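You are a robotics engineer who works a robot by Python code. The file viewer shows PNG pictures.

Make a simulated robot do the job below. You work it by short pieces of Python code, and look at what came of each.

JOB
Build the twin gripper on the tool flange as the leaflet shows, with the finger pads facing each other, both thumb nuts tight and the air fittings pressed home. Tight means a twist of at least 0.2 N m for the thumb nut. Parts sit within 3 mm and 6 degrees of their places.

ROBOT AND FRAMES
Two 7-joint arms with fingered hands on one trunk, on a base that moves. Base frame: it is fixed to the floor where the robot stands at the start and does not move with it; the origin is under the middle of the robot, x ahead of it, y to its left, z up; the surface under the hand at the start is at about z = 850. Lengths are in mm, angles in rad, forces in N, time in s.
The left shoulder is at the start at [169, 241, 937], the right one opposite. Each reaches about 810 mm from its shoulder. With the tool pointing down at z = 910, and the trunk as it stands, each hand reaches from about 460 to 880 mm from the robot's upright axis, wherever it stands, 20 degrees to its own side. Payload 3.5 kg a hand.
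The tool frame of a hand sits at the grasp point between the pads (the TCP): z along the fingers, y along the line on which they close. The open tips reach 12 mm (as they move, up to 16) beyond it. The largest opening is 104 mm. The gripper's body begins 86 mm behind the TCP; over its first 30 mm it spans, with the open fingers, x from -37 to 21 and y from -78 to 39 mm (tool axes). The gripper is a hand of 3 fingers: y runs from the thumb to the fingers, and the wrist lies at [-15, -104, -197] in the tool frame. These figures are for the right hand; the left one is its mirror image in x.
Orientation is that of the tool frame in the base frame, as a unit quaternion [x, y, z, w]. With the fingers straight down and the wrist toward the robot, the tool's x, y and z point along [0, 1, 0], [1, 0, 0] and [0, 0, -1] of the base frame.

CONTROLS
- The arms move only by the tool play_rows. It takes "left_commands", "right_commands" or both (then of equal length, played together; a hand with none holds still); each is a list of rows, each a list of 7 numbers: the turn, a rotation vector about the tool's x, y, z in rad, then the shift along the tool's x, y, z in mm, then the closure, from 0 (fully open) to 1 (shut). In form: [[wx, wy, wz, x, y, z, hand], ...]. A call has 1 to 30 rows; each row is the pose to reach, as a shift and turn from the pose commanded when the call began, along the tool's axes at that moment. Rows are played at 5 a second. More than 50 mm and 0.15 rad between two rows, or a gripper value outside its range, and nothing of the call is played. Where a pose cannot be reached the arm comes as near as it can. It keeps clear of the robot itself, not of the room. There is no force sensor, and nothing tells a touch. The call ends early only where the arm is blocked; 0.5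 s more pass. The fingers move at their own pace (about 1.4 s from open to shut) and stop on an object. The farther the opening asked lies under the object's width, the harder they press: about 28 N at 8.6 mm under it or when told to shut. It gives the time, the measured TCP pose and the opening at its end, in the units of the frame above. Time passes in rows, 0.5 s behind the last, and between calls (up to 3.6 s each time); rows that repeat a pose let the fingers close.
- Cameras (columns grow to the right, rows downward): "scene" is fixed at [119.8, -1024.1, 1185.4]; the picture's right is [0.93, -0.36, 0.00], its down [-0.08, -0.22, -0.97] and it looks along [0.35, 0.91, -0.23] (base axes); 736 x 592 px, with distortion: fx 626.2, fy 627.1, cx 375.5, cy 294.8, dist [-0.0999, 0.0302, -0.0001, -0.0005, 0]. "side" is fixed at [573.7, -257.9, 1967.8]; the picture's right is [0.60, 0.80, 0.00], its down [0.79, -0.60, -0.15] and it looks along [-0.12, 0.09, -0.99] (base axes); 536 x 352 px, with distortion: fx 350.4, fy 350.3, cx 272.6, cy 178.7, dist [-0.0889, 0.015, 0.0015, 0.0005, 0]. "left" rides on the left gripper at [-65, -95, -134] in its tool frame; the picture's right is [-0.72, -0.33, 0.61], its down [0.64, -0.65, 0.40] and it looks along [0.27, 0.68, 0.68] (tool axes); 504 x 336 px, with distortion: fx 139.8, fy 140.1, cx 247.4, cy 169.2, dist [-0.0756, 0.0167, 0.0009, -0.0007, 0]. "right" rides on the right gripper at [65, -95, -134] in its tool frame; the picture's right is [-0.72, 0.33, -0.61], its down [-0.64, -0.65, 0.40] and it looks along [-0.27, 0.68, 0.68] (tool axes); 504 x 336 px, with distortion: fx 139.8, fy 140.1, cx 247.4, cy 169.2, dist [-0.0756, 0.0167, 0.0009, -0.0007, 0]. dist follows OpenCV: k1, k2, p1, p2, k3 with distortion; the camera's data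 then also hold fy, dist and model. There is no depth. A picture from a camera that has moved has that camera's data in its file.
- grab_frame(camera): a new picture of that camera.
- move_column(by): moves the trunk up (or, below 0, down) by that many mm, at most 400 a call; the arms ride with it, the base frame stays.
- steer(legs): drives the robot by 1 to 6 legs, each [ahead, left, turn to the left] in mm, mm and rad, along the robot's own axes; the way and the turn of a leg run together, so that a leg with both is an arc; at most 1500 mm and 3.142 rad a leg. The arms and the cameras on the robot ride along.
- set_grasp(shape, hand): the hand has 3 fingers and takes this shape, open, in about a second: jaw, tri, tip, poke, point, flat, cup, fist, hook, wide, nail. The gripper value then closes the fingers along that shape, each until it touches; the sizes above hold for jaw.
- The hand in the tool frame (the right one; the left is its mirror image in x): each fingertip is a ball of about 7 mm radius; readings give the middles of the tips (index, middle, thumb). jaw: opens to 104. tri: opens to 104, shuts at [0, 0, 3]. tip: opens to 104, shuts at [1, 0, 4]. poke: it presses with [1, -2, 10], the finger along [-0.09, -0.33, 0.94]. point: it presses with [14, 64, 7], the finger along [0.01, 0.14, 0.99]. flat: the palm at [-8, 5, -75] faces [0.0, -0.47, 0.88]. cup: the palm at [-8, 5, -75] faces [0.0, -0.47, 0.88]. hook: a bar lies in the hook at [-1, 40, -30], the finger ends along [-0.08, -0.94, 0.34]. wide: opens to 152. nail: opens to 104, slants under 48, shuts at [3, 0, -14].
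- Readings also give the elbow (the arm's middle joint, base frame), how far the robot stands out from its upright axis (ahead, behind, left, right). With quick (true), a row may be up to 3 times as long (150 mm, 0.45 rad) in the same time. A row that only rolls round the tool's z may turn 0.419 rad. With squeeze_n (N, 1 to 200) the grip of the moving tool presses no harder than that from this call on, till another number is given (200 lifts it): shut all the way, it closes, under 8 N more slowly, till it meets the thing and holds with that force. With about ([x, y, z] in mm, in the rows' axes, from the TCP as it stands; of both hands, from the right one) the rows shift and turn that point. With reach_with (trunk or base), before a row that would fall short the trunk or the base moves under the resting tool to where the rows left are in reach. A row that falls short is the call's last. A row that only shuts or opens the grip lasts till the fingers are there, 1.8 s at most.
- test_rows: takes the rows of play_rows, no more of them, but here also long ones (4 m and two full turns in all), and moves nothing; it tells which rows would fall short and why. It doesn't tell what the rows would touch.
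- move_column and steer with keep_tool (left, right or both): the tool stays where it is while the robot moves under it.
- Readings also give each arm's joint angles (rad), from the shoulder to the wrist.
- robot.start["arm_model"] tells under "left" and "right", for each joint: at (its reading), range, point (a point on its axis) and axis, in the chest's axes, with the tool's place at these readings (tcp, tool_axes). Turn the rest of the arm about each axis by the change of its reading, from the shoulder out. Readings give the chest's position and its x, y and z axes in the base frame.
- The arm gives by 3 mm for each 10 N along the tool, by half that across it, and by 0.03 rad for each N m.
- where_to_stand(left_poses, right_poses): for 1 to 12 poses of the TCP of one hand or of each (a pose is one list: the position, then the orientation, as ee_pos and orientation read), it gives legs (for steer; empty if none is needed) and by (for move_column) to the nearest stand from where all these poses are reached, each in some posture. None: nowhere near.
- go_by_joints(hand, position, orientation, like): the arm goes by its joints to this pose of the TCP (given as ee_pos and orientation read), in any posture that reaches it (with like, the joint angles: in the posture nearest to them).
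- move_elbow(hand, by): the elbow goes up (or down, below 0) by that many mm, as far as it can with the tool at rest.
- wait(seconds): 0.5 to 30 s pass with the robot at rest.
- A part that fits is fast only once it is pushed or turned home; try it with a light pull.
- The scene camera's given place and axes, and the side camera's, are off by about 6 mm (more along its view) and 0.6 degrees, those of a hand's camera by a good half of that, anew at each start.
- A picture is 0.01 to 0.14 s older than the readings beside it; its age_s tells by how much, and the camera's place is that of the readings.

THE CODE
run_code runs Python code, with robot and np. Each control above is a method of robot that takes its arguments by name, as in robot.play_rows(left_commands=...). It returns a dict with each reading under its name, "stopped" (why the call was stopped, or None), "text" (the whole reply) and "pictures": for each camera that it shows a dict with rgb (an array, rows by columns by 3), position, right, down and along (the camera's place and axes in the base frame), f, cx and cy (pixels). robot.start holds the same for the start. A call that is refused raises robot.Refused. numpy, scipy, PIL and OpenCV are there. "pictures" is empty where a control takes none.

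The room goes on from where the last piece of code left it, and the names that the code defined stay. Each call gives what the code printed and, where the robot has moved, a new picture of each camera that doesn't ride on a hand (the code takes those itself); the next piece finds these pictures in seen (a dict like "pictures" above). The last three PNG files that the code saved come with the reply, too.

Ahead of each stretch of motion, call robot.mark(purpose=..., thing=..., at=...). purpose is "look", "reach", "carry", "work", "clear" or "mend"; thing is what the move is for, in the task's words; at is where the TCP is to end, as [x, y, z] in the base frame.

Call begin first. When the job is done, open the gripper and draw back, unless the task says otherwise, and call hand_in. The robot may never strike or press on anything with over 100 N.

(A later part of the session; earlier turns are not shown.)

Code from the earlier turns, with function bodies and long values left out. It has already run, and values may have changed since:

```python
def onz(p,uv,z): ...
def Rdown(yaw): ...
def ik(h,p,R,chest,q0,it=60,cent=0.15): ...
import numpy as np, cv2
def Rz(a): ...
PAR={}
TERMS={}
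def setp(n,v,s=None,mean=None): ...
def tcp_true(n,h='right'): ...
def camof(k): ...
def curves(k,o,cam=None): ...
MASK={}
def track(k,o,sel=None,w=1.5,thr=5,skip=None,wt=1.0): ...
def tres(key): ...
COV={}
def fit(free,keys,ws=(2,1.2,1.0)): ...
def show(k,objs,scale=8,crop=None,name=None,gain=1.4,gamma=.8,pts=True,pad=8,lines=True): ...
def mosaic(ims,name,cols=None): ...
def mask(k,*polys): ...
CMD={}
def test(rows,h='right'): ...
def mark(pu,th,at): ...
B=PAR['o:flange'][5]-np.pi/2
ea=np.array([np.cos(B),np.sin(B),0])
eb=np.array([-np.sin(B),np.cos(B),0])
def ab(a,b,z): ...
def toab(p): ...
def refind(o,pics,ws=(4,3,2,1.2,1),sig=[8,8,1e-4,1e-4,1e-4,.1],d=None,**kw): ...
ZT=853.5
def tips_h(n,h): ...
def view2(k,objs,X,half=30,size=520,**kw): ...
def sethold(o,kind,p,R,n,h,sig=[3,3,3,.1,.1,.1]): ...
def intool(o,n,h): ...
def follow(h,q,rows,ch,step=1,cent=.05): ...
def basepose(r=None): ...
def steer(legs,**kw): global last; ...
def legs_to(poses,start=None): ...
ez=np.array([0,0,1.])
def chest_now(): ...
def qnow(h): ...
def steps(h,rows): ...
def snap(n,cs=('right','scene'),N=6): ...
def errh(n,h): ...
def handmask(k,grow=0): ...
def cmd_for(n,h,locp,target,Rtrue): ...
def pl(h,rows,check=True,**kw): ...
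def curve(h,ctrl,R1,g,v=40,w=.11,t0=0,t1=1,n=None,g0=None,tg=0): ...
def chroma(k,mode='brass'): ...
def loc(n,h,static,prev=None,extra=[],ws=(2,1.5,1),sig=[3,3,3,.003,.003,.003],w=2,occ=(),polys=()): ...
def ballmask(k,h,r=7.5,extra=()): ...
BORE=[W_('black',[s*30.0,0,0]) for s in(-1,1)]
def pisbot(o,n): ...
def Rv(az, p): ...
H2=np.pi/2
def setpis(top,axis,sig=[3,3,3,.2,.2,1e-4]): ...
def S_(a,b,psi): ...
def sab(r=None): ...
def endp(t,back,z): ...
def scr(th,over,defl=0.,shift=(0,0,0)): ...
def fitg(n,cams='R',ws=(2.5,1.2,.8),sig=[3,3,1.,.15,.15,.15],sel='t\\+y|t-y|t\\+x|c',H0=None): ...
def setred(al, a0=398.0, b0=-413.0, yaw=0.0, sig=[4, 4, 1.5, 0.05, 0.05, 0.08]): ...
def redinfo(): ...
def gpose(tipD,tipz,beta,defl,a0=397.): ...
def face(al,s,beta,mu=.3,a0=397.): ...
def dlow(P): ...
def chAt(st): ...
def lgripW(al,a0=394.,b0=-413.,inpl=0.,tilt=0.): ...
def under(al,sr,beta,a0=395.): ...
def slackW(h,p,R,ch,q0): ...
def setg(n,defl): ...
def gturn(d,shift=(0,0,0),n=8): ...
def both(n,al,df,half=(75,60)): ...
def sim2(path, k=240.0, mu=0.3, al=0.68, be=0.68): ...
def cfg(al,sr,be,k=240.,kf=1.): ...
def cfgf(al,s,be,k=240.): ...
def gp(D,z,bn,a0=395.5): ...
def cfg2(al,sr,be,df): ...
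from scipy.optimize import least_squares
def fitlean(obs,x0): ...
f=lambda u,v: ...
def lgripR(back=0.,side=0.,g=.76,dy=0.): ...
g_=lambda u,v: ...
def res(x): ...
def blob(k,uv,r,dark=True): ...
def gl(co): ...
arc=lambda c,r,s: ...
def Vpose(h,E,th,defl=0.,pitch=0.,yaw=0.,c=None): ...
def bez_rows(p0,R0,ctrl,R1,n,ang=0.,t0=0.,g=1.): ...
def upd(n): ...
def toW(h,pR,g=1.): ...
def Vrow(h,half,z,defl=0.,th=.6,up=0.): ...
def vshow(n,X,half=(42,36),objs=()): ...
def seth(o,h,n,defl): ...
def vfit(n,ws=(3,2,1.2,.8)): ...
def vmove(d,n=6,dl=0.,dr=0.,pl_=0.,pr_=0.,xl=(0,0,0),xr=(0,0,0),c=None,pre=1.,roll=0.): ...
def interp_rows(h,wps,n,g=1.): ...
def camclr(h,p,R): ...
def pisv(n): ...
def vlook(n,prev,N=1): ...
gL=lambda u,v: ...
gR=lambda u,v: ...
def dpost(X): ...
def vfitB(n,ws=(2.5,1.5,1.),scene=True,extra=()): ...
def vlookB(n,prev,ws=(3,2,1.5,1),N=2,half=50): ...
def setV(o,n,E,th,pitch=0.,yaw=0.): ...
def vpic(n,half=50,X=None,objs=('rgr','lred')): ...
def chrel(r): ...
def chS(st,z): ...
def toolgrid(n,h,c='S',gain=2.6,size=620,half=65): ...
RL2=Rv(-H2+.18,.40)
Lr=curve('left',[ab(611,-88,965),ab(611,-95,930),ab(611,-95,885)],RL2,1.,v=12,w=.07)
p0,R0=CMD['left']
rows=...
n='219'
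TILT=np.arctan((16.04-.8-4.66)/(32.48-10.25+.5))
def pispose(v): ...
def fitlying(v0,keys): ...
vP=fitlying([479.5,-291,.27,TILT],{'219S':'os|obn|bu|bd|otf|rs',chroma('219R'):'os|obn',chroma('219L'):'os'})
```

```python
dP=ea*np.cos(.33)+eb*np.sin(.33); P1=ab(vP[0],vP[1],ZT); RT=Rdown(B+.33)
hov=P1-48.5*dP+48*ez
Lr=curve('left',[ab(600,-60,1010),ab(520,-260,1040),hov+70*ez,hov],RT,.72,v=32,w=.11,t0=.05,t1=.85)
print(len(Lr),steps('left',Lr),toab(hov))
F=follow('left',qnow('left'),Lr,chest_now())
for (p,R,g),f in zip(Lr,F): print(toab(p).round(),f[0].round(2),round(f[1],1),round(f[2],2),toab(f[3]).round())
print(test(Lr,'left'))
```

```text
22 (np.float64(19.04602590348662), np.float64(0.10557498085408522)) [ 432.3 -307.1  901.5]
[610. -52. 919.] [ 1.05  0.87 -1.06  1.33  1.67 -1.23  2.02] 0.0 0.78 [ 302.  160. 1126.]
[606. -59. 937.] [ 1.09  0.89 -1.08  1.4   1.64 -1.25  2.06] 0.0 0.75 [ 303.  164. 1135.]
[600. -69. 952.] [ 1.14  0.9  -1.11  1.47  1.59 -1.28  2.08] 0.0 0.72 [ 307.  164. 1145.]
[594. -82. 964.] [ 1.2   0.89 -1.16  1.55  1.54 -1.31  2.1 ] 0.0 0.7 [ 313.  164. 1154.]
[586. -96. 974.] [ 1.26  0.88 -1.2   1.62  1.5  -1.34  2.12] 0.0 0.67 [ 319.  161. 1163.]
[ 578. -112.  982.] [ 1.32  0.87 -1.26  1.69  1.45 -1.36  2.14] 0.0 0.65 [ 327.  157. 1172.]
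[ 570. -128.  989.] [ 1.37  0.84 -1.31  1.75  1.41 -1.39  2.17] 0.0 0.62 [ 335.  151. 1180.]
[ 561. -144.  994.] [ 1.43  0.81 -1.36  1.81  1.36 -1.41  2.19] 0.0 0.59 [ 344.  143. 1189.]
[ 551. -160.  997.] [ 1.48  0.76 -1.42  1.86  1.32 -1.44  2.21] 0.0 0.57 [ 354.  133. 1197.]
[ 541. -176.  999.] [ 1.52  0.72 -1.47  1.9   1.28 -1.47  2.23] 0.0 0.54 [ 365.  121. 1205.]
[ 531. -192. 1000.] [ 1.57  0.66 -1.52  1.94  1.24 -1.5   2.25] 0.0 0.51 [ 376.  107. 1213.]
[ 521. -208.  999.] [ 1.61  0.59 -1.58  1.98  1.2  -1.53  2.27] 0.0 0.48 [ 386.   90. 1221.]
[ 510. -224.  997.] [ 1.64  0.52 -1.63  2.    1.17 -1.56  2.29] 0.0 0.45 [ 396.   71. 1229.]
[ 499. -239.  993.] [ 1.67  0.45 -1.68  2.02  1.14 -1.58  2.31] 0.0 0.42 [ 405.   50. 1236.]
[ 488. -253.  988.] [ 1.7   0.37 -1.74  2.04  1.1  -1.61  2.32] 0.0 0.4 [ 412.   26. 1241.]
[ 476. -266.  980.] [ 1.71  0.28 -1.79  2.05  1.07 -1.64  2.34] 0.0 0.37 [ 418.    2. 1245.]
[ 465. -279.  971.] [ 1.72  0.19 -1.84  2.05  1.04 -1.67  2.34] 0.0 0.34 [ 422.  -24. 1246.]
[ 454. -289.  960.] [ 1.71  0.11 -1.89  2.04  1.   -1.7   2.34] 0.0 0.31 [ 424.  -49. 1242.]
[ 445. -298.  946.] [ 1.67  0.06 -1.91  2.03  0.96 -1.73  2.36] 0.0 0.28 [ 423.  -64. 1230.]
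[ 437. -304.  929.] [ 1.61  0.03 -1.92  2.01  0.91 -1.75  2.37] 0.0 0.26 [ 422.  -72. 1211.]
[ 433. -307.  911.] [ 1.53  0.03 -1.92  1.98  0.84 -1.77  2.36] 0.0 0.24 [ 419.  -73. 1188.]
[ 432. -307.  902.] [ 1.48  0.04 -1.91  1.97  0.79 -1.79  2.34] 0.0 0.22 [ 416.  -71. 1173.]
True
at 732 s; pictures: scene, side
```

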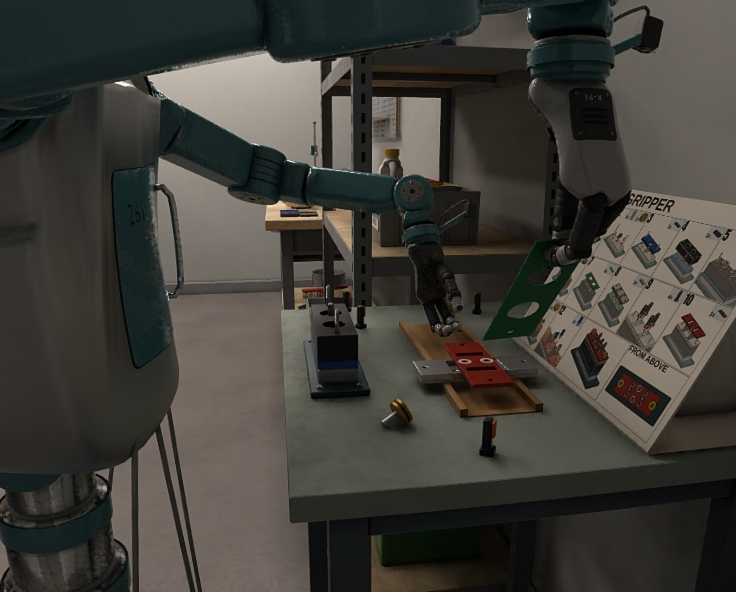

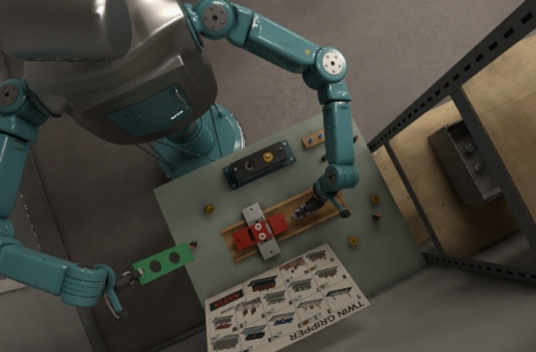

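```python
ok=test(Lr[::2]+[Lr[-1]]+[(P1+x*dP+z*ez,RT,.72) for x,z in ((-45,32),(-20,36),(14,30),(26,26))],'left'); print(ok)
mark('mend','stand the fallen piston up',hov)
pl('left',Lr)
snap('220',('right','left','scene'),N=3); n='220'
loc(n,'left',{'grey':{'sel':'t|h'},'red':{'sel':'t|po|h'},'flange':{'sel':'Bt'},'black':{'sel':'t'}},prev=np.zeros(6),ws=(3,2,1.5,1),w=3)
mosaic([view2('220'+c,['fp'],ab(460,-295,880),half=hh,size=600,gain=2,pts=False) for c,hh in (('S',40),('R',30),('L',36))]+[show('220L',['grey','red','flange','black'],2.4,crop=(0,0,504,250))],'a.png',3)
```

```text
True
t=737.3 stop=None pos=[ 356.8 -390.2  899.6] yaw=0.116 tilt=[0.009 0.016] gap=30.2 tips=[[-8.9, 22.2, 3.9], [7.8, 21.7, 4.5], [-0.2, -21.9, 2.3]]
  q=[1.478, 0.024, -1.922, 1.95, 0.791, -1.796, 2.334] elbow=[391.1, -159.9, 1169.1] chest=[35.3, -309.6, 1242.1] base=[0.2, -304.8, -0.215]
  read-cmd=[-0.3  1.9 -1.9] rot=[ 0.016 -0.009  0.   ]
  TEXT: left joints allow a turn about the tool's z of: [1.92, -0.873]
true 220 left [ 356.88 -390.15  900.92] true-cmd [-0.18  1.92 -0.58] [ 0.013 -0.011  0.003] n [-0.491 -0.235  2.138 -0.005 -0.003  0.   ] sd [0.33 0.46 0.35]
at 737 s; pictures: scene, side, a.png
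```

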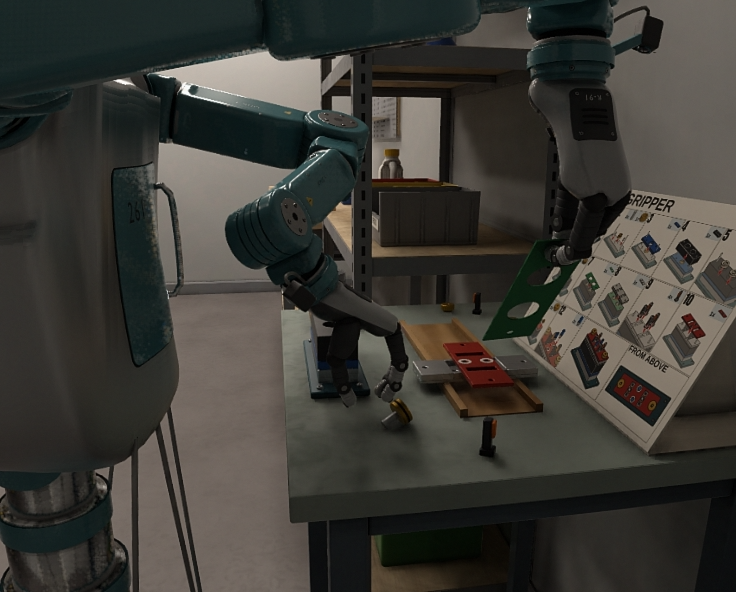

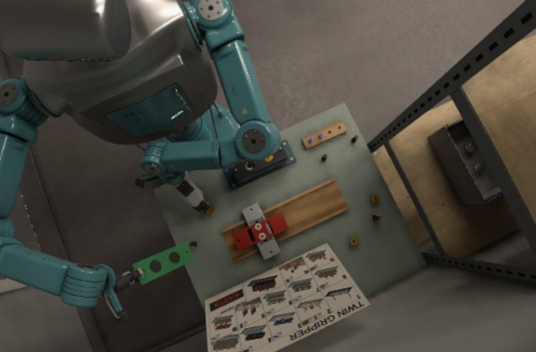

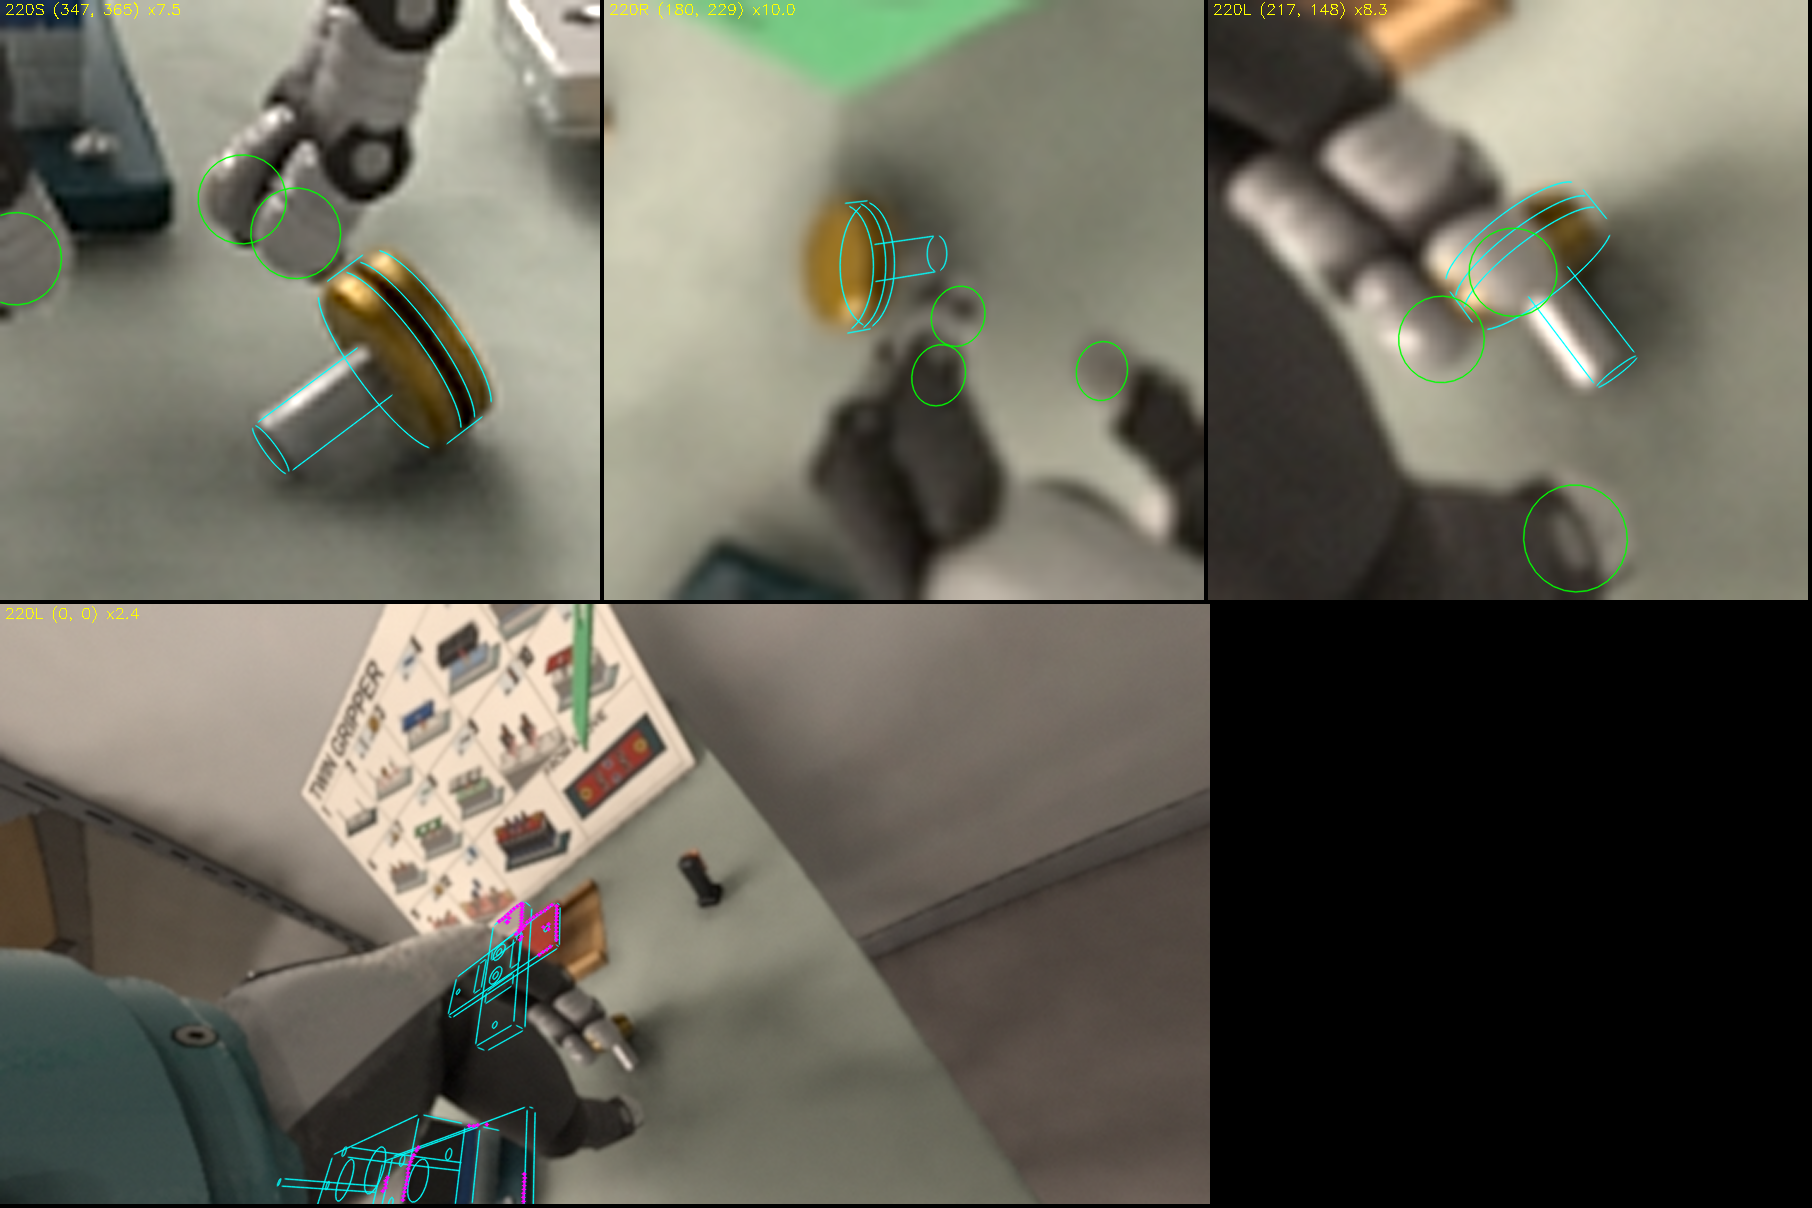

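```python
n='220'
k='220L'; MASK.pop(k,None); handmask(k); mask(k,*ballmask(k,'left',8))
track(k,'fp',sel='rs|rt',w=2,thr=8); print([(it[0],len(it[1])) for it in TERMS[(k,'fp')]['items']], tres((k,'fp')).round(1))
tp,tR=tcp_true(n,'left'); tips=tips_h(n,'left'); mid=tips[:2].mean(0); lat=np.cross(ez,dP)
print('ball mid x,lat,z',np.round([(mid-P1)@dP,(mid-P1)@lat,mid[2]-ZT],1))
off=mid-CMD['left'][0]; Rt_=RT@tR.T@CMD['left'][1]
path=[(-26,38),(-24.5,32),(-20.5,29.6),(-16,30.4),(-11,31.6),(-6,32.6),(0,33.5),(6,33.9),(12,33.3),(18,31.8),(24,30),(30,28.5),(36,27.5),(42,27),(46,27),(48,27)]
rows=[(P1+x*dP+z*ez+.5*lat-off,Rt_,.72) for x,z in path]
mark('mend','stand the fallen piston up',rows[-1][0])
pl('left',rows)
snap('221',('right','left','scene'),N=3); n='221'
setp('n:221:left',PAR['n:220:left']); setp('n:221:right',PAR['n:219:right'])
setpis(P1+26.3*dP+32.48*ez,[1e-6,0,1])
mosaic([view2('221'+c,['fp'],P1+26*dP+20*ez,half=hh,size=600,gain=2,pts=False) for c,hh in (('S',40),('R',30),('L',36))],'a.png',3)
```

```text
[('rs1', 6), ('rs2', 6), ('rtn', 2), ('rtf', 2)] [ 3.8  3.6  3.2  3.1  3.   3.  -2.5 -2.3 -2.7 -2.5 -2.7 -3.3 -1.8 -3.1  3.9  3.1]
ball mid x,lat,z [-26.5   1.5  43.5]
t=740.9 stop=None pos=[ 433.4 -383.5  883. ] yaw=0.118 tilt=[-0.006  0.005] gap=30.9 tips=[[-8.9, 22.2, 3.9], [7.8, 21.7, 4.5], [-0.2, -21.9, 2.3]]
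  q=[1.513, 0.131, -1.944, 1.794, 0.766, -1.574, 2.164] elbow=[401.1, -130.8, 1179.6] chest=[35.4, -309.7, 1241.6] base=[0.2, -304.8, -0.215]
  read-cmd=[ 2.3  1.  -2. ] rot=[ 0.019 -0.005  0.004]
  TEXT: left joints allow a turn about the tool's z of: [1.571, -1.396]
at 741 s; pictures: scene, side, a.png
```

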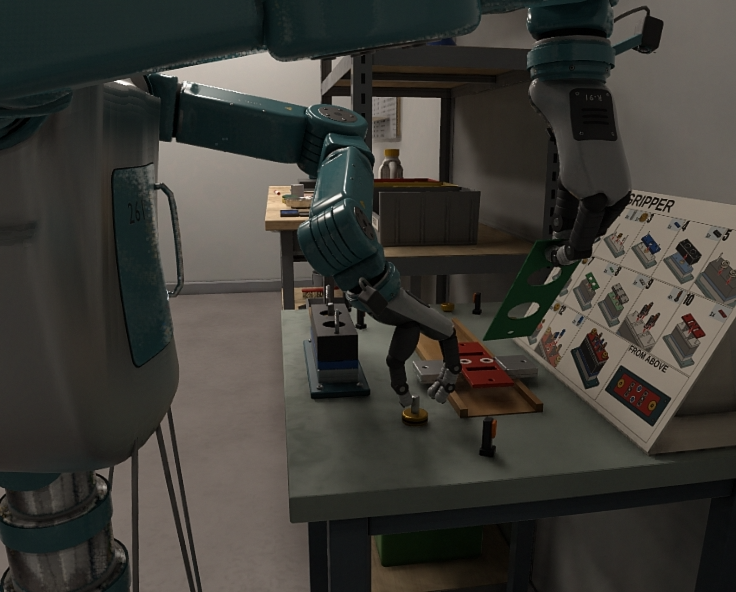

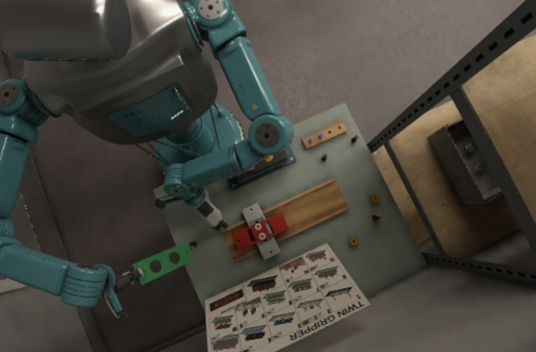

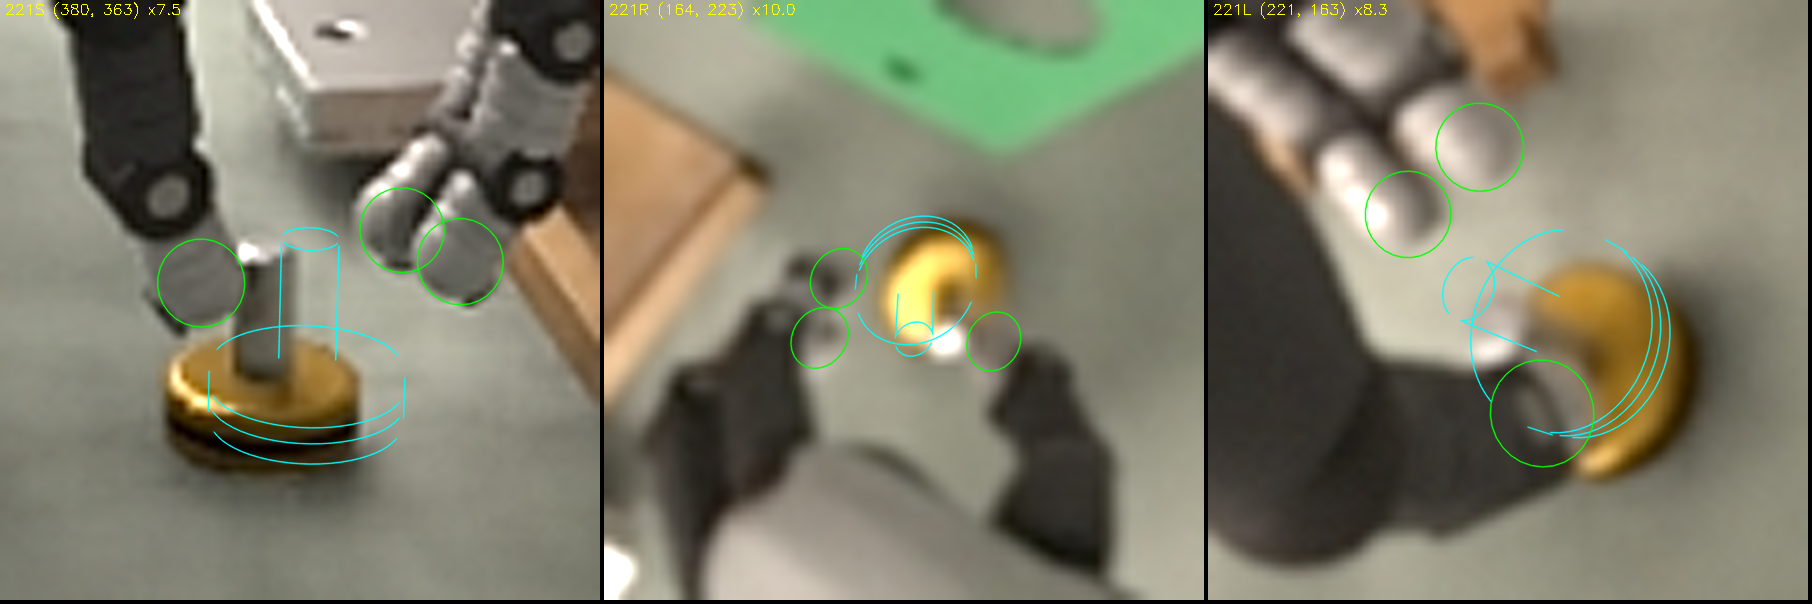

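```python
n='221'
Xs=onz(camof('221S'),[(380+263/7.5,363+380/7.5)],ZT+10.25)[0]; print(toab(Xs))
setpis(np.r_[Xs[:2],ZT+32.48],[1e-6,0,1],sig=[4,4,1e-4,1e-4,1e-4,1e-4])
MASK.pop('221S',None); track('221S','fp',sel='os|obn|otf|bu|bd|rs',w=2.5); kR=chroma('221R'); MASK.pop(kR,None); track(kR,'fp',sel='os|obn',w=2,thr=8)
fit(['o:fp'],[('221S','fp'),(kR,'fp')],ws=(2.5,1.5,1,1)); print(toab(PAR['o:fp'][:3]),COV['o:fp'][:2])
kL=chroma('221L'); handmask('221L'); MASK[kL]=MASK['221L'].copy(); track(kL,'fp',sel='os|obn|otf',w=2.5,thr=8)
setp('n:221:left',PAR['n:220:left'],[2,2,2,.002,.002,.002])
for o,s in (('grey','t|h'),('red','t|h')): track('221L',o,sel=s,w=2)
fit(['n:221:left'],[(kL,'fp'),('221L','grey'),('221L','red')],ws=(2.5,1.5,1)); print(PAR['n:221:left'].round(3),errh(n,'left').round(1))
print('rod top in tool',intool('fp',n,'left')[0].round(1))
mosaic([view2('221'+c,['fp'],PAR['o:fp'][:3]-15*ez,half=hh,size=600,gain=2,pts=False) for c,hh in (('S',40),('R',30),('L',36))],'a.png',3)
c_=chest_now()
for yaw in (.33,0,-.3,-.6,.6):
    for z in (1000,950):
        q,e,m,pts=ik('left',ab(412,-114.5,z),Rdown(B+yaw),c_,qnow('left')); print(yaw,z,round(e,1),q.round(2),m.min().round(2),toab(pts[3]).round())
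print(BORE,PAR['o:pisF'],PAR['o:pisR'])
```

```text
[ 495.  -289.1  863.8]
[ 495.  -286.6  886. ] [0.117 0.196]
[ 0.328  1.144  1.136 -0.005 -0.003  0.002] [ 1.9  1.7 -0.9]
rod top in tool [ -1.3 -10.6  -1.9]
0.33 1000 63.9 [ 1.75  0.79 -1.86  2.51  0.86 -1.78  2.16] 0.0 [ 354.  139. 1249.]
0.33 950 27.0 [ 1.42  0.8  -1.78  2.51  0.59 -1.83  2.06] 0.0 [ 342.  142. 1177.]
0 1000 96.4 [ 1.49  1.   -1.62  2.51  0.71 -1.63  1.65] 0.0 [ 305.  184. 1205.]
0 950 55.7 [ 1.15  0.99 -1.51  2.51  0.46 -1.62  1.56] 0.0 [ 287.  181. 1147.]
-0.3 1000 88.6 [ 1.29  1.15 -1.39  2.51  0.75 -1.39  1.22] 0.0 [ 262.  208. 1189.]
-0.3 950 47.5 [ 1.02  1.11 -1.34  2.51  0.52 -1.34  1.18] 0.0 [ 250.  204. 1149.]
-0.6 1000 44.4 [ 1.21  1.23 -1.28  2.51  0.91 -1.14  0.81] 0.0 [ 238.  220. 1191.]
-0.6 950 5.6 [ 0.99  1.2  -1.27  2.51  0.71 -1.08  0.8 ] 0.0 [ 231.  217. 1161.]
0.6 1000 17.0 [ 1.88  0.62 -1.97  2.51  1.06 -1.81  2.52] 0.0 [ 379.   99. 1282.]
0.6 950 0.0 [ 1.6   0.65 -1.93  2.49  0.82 -1.89  2.46] 0.03 [ 377.  105. 1212.]
[array([ 377.989, -199.695,  929.802]), array([ 391.128, -141.153,  929.522])] [ 391.128 -141.153  944.122    0.       0.       0.   ] [ 581.12  -525.312  885.584    0.       0.       0.   ]
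at 741 s; pictures: a.png
```

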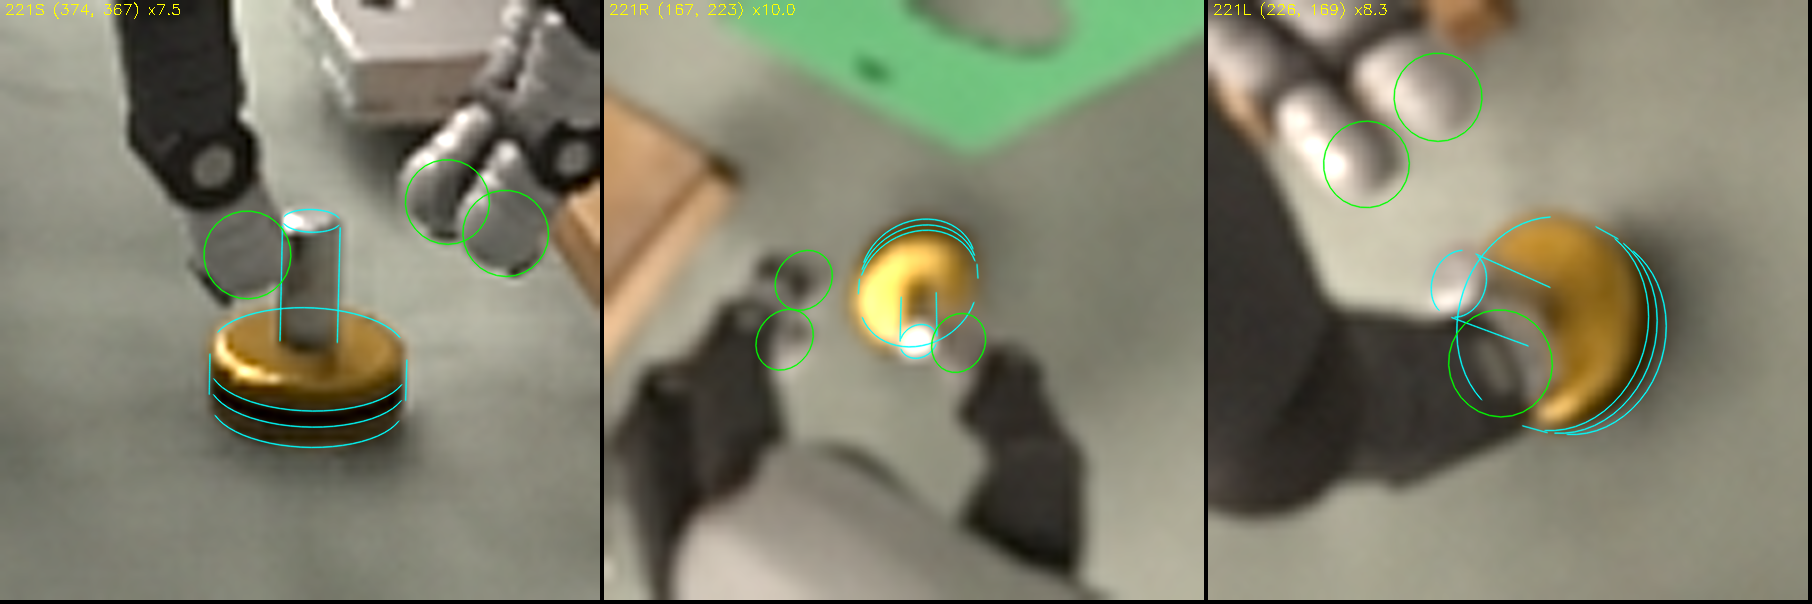

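```python
def best(h,p,R,c_,q0):
    q,e,m,pts=ik(h,p,R,c_,q0,60); return (round(float(m.min()),2) if e<1 else -round(e)),q
qLs=[1.0,.7,-1.1,1.8,1.2,-1.2,2.2]; qRs=[.8,.5,-.9,1.9,1.3,-1.25,2.5]
for st in [(56,-127,.16),(30,-150,0),(0,-150,0),(0,-100,.1),(20,-60,0)]:
  for z in (1243,1307):
    c_=chS(st,z); o=[]
    o.append(('bore',[best('left',ab(412,-114.5,zz),Rdown(B+y),c_,qnow('left'))[0] for y in (.33,0,-.3) for zz in (1000,950)]))
    o.append(('near',[best('left',ab(394,-85,970),Rv(az,.15),c_,qLs)[0] for az in (-.4,-.6,-.8,-.95)]))
    o.append(('far',[best('left',ab(430,-85,970),Rv(az,.15),c_,qLs)[0] for az in (-2.2,-2.35,-2.5,-2.8)]))
    o.append(('Rend',[best('right',ab(aa,-158,1005),Rv(H2,.15),c_,qRs)[0] for aa in (412,470)]))
    o.append(('plates',[best('right',p,Rdown(B+y),c_,[1.2,.6,-1.3,1.8,.6,-1.3,q7])[0] for p,y,q7 in ((ab(608,-168,880),0,1.),(ab(608,-168,880),H2,0),(ab(608,-40,870),H2,0),(ab(412,-85,985),0,1.))]))
    print(st,z,o)
```

```text
(56, -127, 0.16) 1243 [('bore', [0.34, 0.28, 0.34, 0.37, 0.29, 0.34]), ('near', [0.06, 0.03, 0.04, 0.07]), ('far', [0.57, 0.48, 0.39, 0.2]), ('Rend', [0.13, 0.34]), ('plates', [0.61, 0.86, 0.54, 0.28])]
(56, -127, 0.16) 1307 [('bore', [0.28, 0.21, 0.37, 0.33, 0.4, 0.48]), ('near', [0.08, 0.18, 0.23, 0.27]), ('far', [0.57, 0.48, 0.38, -2]), ('Rend', [0.29, 0.5]), ('plates', [0.75, 0.77, 0.32, 0.25])]
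(30, -150, 0) 1243 [('bore', [0.32, 0.27, 0.23, 0.27, 0.18, 0.23]), ('near', [-22, -37, -20, 0.01]), ('far', [0.58, 0.49, 0.4, 0.24]), ('Rend', [0.38, 0.47]), ('plates', [0.58, 0.42, -51, 0.39])]
(30, -150, 0) 1307 [('bore', [0.26, 0.21, 0.34, 0.33, 0.29, 0.38]), ('near', [0.09, 0.15, 0.17, 0.21]), ('far', [0.59, 0.49, 0.4, 0.22]), ('Rend', [0.54, 0.66]), ('plates', [0.49, -36, -100, 0.34])]
(0, -150, 0) 1243 [('bore', [0.36, 0.3, 0.32, 0.36, 0.28, 0.33]), ('near', [0.04, 0.03, 0.06, 0.11]), ('far', [0.53, 0.43, 0.34, 0.15]), ('Rend', [0.42, 0.54]), ('plates', [0.51, -29, -85, 0.42])]
(0, -150, 0) 1307 [('bore', [0.3, 0.26, 0.4, 0.4, 0.39, 0.48]), ('near', [0.08, 0.18, 0.25, 0.3]), ('far', [0.53, 0.43, 0.33, -21]), ('Rend', [0.62, 0.72]), ('plates', [0.41, -71, -132, 0.39])]
(0, -100, 0.1) 1243 [('bore', [0.36, 0.33, 0.47, 0.43, 0.49, 0.53]), ('near', [0.0, 0.08, 0.18, 0.23]), ('far', [0.52, 0.41, 0.29, -22]), ('Rend', [0.39, 0.61]), ('plates', [0.77, 0.58, -30, 0.38])]
(0, -100, 0.1) 1307 [('bore', [0.32, 0.28, 0.44, 0.42, 0.58, 0.6]), ('near', [0.02, 0.12, 0.22, 0.3]), ('far', [0.51, 0.39, -10, -54]), ('Rend', [0.54, 0.78]), ('plates', [0.72, -32, -76, 0.35])]
(20, -60, 0) 1243 [('bore', [0.31, 0.29, 0.43, 0.37, 0.45, 0.49]), ('near', [-2, 0.05, 0.13, 0.15]), ('far', [0.62, 0.52, 0.42, 0.19]), ('Rend', [0.41, 0.66]), ('plates', [0.79, 0.56, -21, 0.3])]
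(20, -60, 0) 1307 [('bore', [0.28, 0.23, 0.37, 0.34, 0.5, 0.5]), ('near', [-2, 0.07, 0.17, 0.24]), ('far', [0.62, 0.52, 0.4, -22]), ('Rend', [0.57, 0.82]), ('plates', [0.71, -30, -66, 0.36])]
at 741 s; pictures: none, as the robot has not moved
```

```python
n='221'; top=PAR['o:fp'][:3].copy()
pc,Rc1=cmd_for(n,'left',[-.4,1.,0],np.r_[top[:2],ZT+25.8],RT)
p0=CMD['left'][0]
rows=[((p0+pc)/2,Rc1,.72),(pc,Rc1,.72),(pc,Rc1,.72),(pc,Rc1,1.)]
mark('mend','grip the piston by its rod',pc)
pl('left',rows,squeeze_n=8)
pl('left',[(pc+z*ez,Rc1,1.) for z in (2,6,12,20)])
snap('222',('right','left','scene'),N=3); n='222'
setp('n:222:right',PAR['n:219:right']); loc(n,'left',{'grey':{'sel':'t|h'},'red':{'sel':'t|h'}},prev='221',sig=[1.5,1.5,1.5,.002,.002,.002])
tp,tR=tcp_true(n,'left'); sethold('hq','piston',tp+tR@[-.4,1,-6.7],np.eye(3),n,'left',sig=[2,2,2,.1,.1,1e-4])
def pisfitL(n,sig=[2,2,2,.1,.1,1e-4],ws=(2,1.5,1,1),o='hq',right=False):
    setp('o:'+o,PAR['o:'+o],sig)
    for k in [k for k in TERMS if k[1]==o]: del TERMS[k]
    kL=chroma(n+'L'); handmask(n+'L'); MASK[kL]=MASK[n+'L'].copy(); mask(kL,*ballmask(n+'L','left',8)); MASK.pop(n+'S',None)
    track(kL,o,sel='obn|os',w=2,thr=8); track(n+'S',o,sel='os|obn|bu|bd',w=ws[0]); keys=[(kL,o),(n+'S',o)]
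    fit(['o:'+o],keys,ws=ws); bot,R=pisbot(o,n)
    print(PAR['o:'+o].round(3),COV['o:'+o].round(3),'bottom',toab(bot).round(2),'normal',(R[:,2]@np.array([ea,eb,ez]).T).round(3)); return bot,R
bot,R=pisfitL(n)
mosaic([view2(n+c,['hq'],bot+15*ez,half=hh,size=600,gain=2) for c,hh in (('S',30),('R',25),('L',30))],'a.png',3)
```

```text
t=743.7 stop=None pos=[ 421.5 -385.6  878.1] yaw=0.110 tilt=[-0.006  0.005] gap=0.0 tips=[[-9.3, 4.2, 4.5], [9.3, 5.2, 4.1], [-0.1, -10.9, 2.1]]
  q=[1.496, 0.115, -1.951, 1.813, 0.752, -1.595, 2.189] elbow=[393.8, -135.2, 1176.1] chest=[35.5, -309.7, 1241.6] base=[0.2, -304.8, -0.215]
  read-cmd=[ 1.8  1.2 -2.1] rot=[ 0.019 -0.002  0.001]
  TEXT: left joints allow a turn about the tool's z of: [1.745, -1.396]
t=745.0 stop=None pos=[ 420.  -384.9  898. ] yaw=0.110 tilt=[-0.007  0.004] gap=0.2 tips=[[-8.8, 5.8, 4.2], [9.3, 5.2, 4.1], [0.3, -10.0, 2.3]]
  q=[1.525, 0.129, -1.915, 1.848, 0.784, -1.627, 2.175] elbow=[398.6, -130.5, 1185.7] chest=[35.5, -309.7, 1241.6] base=[0.2, -304.8, -0.215]
  read-cmd=[ 0.3  1.9 -2.2] rot=[ 0.018 -0.001  0.001]
  TEXT: left joints allow a turn about the tool's z of: [1.571, -1.222]
true 222 left [ 421.01 -381.8   897.89] true-cmd [ 1.32  4.97 -2.33] [ 0.013 -0.002  0.001] n [ 0.811  3.112 -0.112 -0.006 -0.001  0.002] sd [1.12 0.5  0.78]
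[-0.348  1.711  5.625 -0.052  0.     1.46 ] [0.745 0.478 0.401 0.015 0.02  0.   ] bottom [ 492.4 -283.2  871.1] normal [0.055 0.019 0.998]
at 745 s; pictures: scene, side, a.png
```

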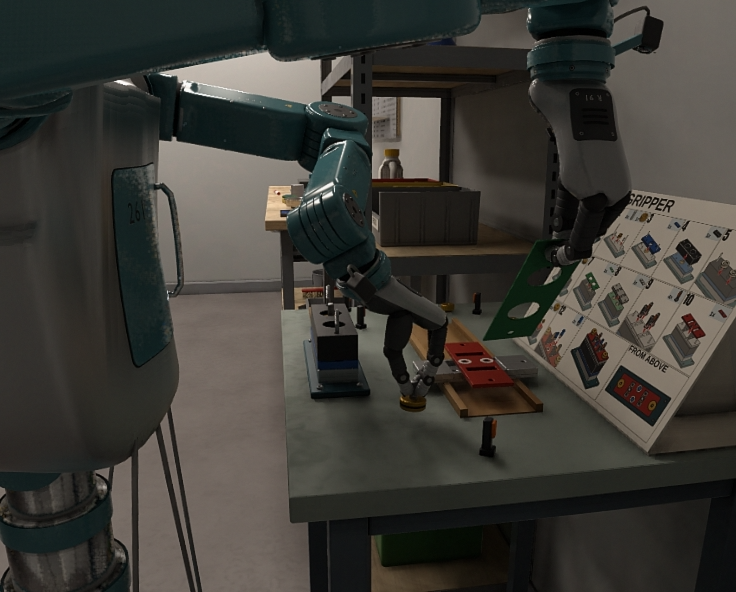

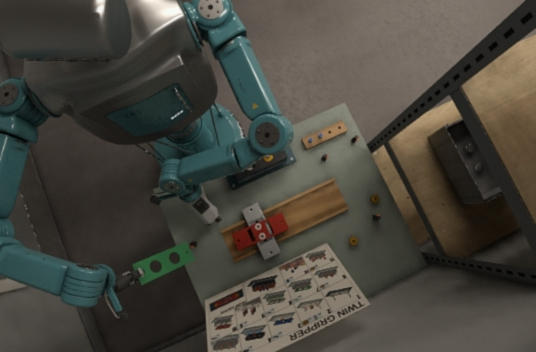

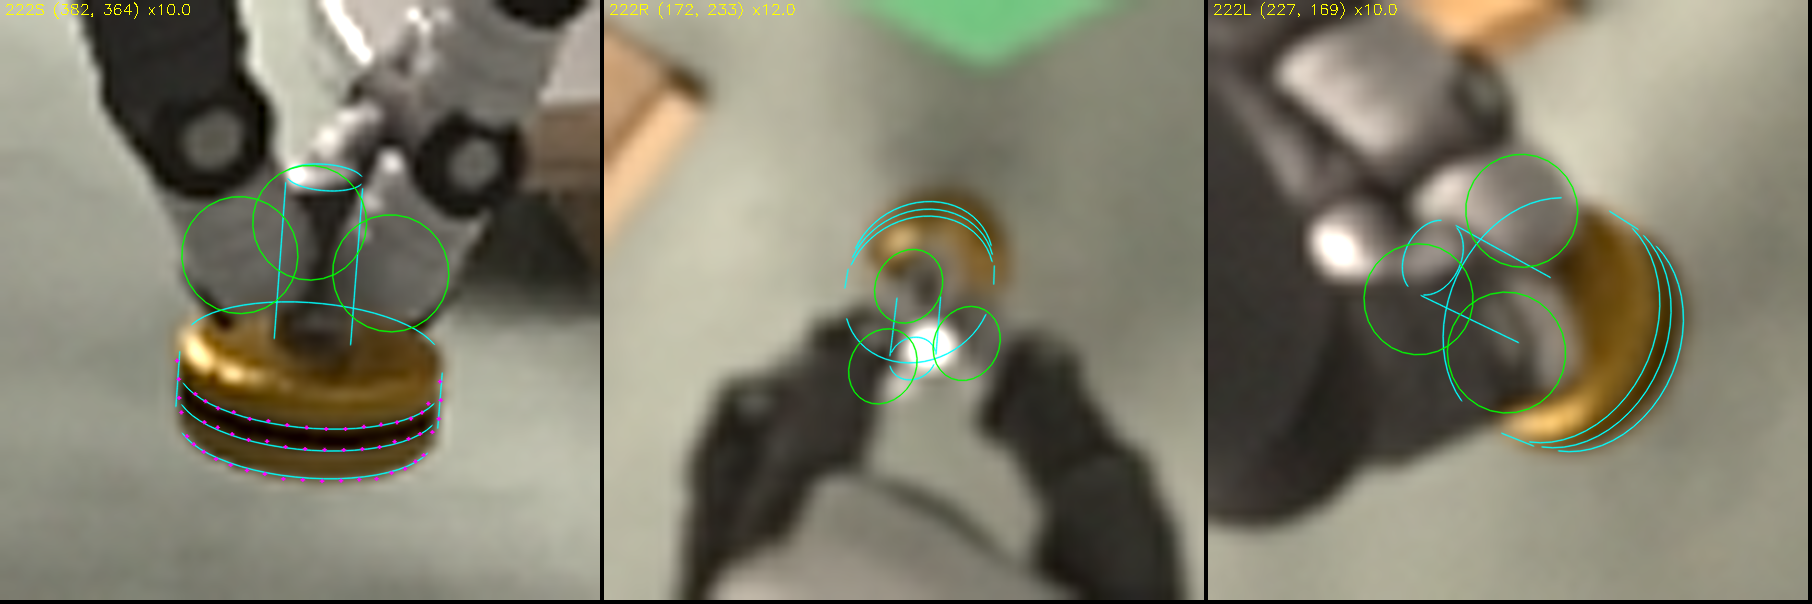

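```python
L,path=legs_to([S_(56,-127,.16)]); b_,Z_=basepose(); Xr=Z_.T@(CMD['left'][0]-b_)
print(np.round(L,2),[toab(np.array([x,y,0])+Rz(hd)@Xr).round()[:2].tolist() for x,y,hd in path])
mark('mend','carry the piston to the right bore',ab(479,-48,925))
p0,R0=CMD['left']; pl('left',[(p0+z*ez,R0,1.) for z in (5,15,25)])
steer(L); print(sab())
snap('223',('right','left','scene'),N=2); n='223'
loc(n,'left',{'grey':{'sel':'t|h'},'red':{'sel':'t|h'},'black':{'sel':'t|c\\+'},'flange':{'sel':'Bt'}},prev=np.zeros(6),ws=(3,2,1.5,1),w=3)
tp,tR=tcp_true(n,'left')
mosaic([view2(n+c,['hq'],tp-10*ez,half=hh,size=600,gain=2) for c,hh in (('S',30),('R',25),('L',30))]+[show(n+'L',['grey','red','flange','black'],2.4,crop=(0,50,504,336))],'a.png',3)
```

```text
[[  4.49 171.15   0.16]] [[492.0, -289.0], [492.0, -265.0], [492.0, -241.0], [492.0, -216.0], [491.0, -192.0], [489.0, -169.0], [487.0, -145.0], [485.0, -121.0], [483.0, -97.0], [480.0, -73.0], [476.0, -49.0]]
t=746.1 stop=None pos=[ 420.1 -386.8  922.9] yaw=0.110 tilt=[-0.006  0.005] gap=0.4 tips=[[-9.1, 4.7, 4.6], [9.0, 3.8, 4.1], [0.3, -10.0, 2.3]]
  q=[1.571, 0.136, -1.881, 1.881, 0.834, -1.653, 2.164] elbow=[402.6, -127.7, 1200.4] chest=[36.7, -309.8, 1241.8] base=[0.2, -304.8, -0.215]
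  read-cmd=[ 0.4 -0.  -2.3] rot=[ 0.019 -0.002  0.001]
  TEXT: left joints allow a turn about the tool's z of: [1.571, -1.222]
t=747.4 stop=None pos=[ 530.7 -340.3 1095.7] yaw=-1.640 tilt=[0.036 0.54 ] gap=0.0 tips=[[8.7, 0.4, 2.6], [-8.8, 0.6, 3.1], [0.0, -5.3, 0.7]]
  q=[1.759, 0.663, -1.45, 1.573, 1.599, -1.803, 2.496] elbow=[316.6, -550.6, 1266.9] chest=[63.8, -129.3, 1243.0] base=[30.6, -133.5, -0.055]
  read-cmd=[-2.7 -1.7 -1.1] rot=[ 0.004  0.001 -0.015]
t=747.4 stop=None pos=[ 455.9 -142.4  923.1] yaw=0.271 tilt=[-0.006 -0.001] gap=0.4 tips=[[-9.1, 4.7, 4.6], [9.0, 3.8, 4.1], [0.3, -10.0, 2.3]]
  q=[1.571, 0.138, -1.88, 1.885, 0.833, -1.653, 2.166] elbow=[393.7, 103.0, 1201.5] chest=[63.8, -129.3, 1243.0] base=[30.6, -133.5, -0.055]
  read-cmd=[ 0.4  0.  -2.3] rot=[0.02  0.001 0.001]
[597.0, 240.0, 321.0, 469.0]
[  58.3   -123.9      0.162]
true 223 left [ 454.45 -142.08  924.53] true-cmd [-1.03  0.34 -0.88] [0.026 0.001 0.006] n [-0.592  1.044  1.397  0.006 -0.002  0.005] sd [0.04 0.07 0.09]
at 747 s; pictures: scene, side, a.png
```

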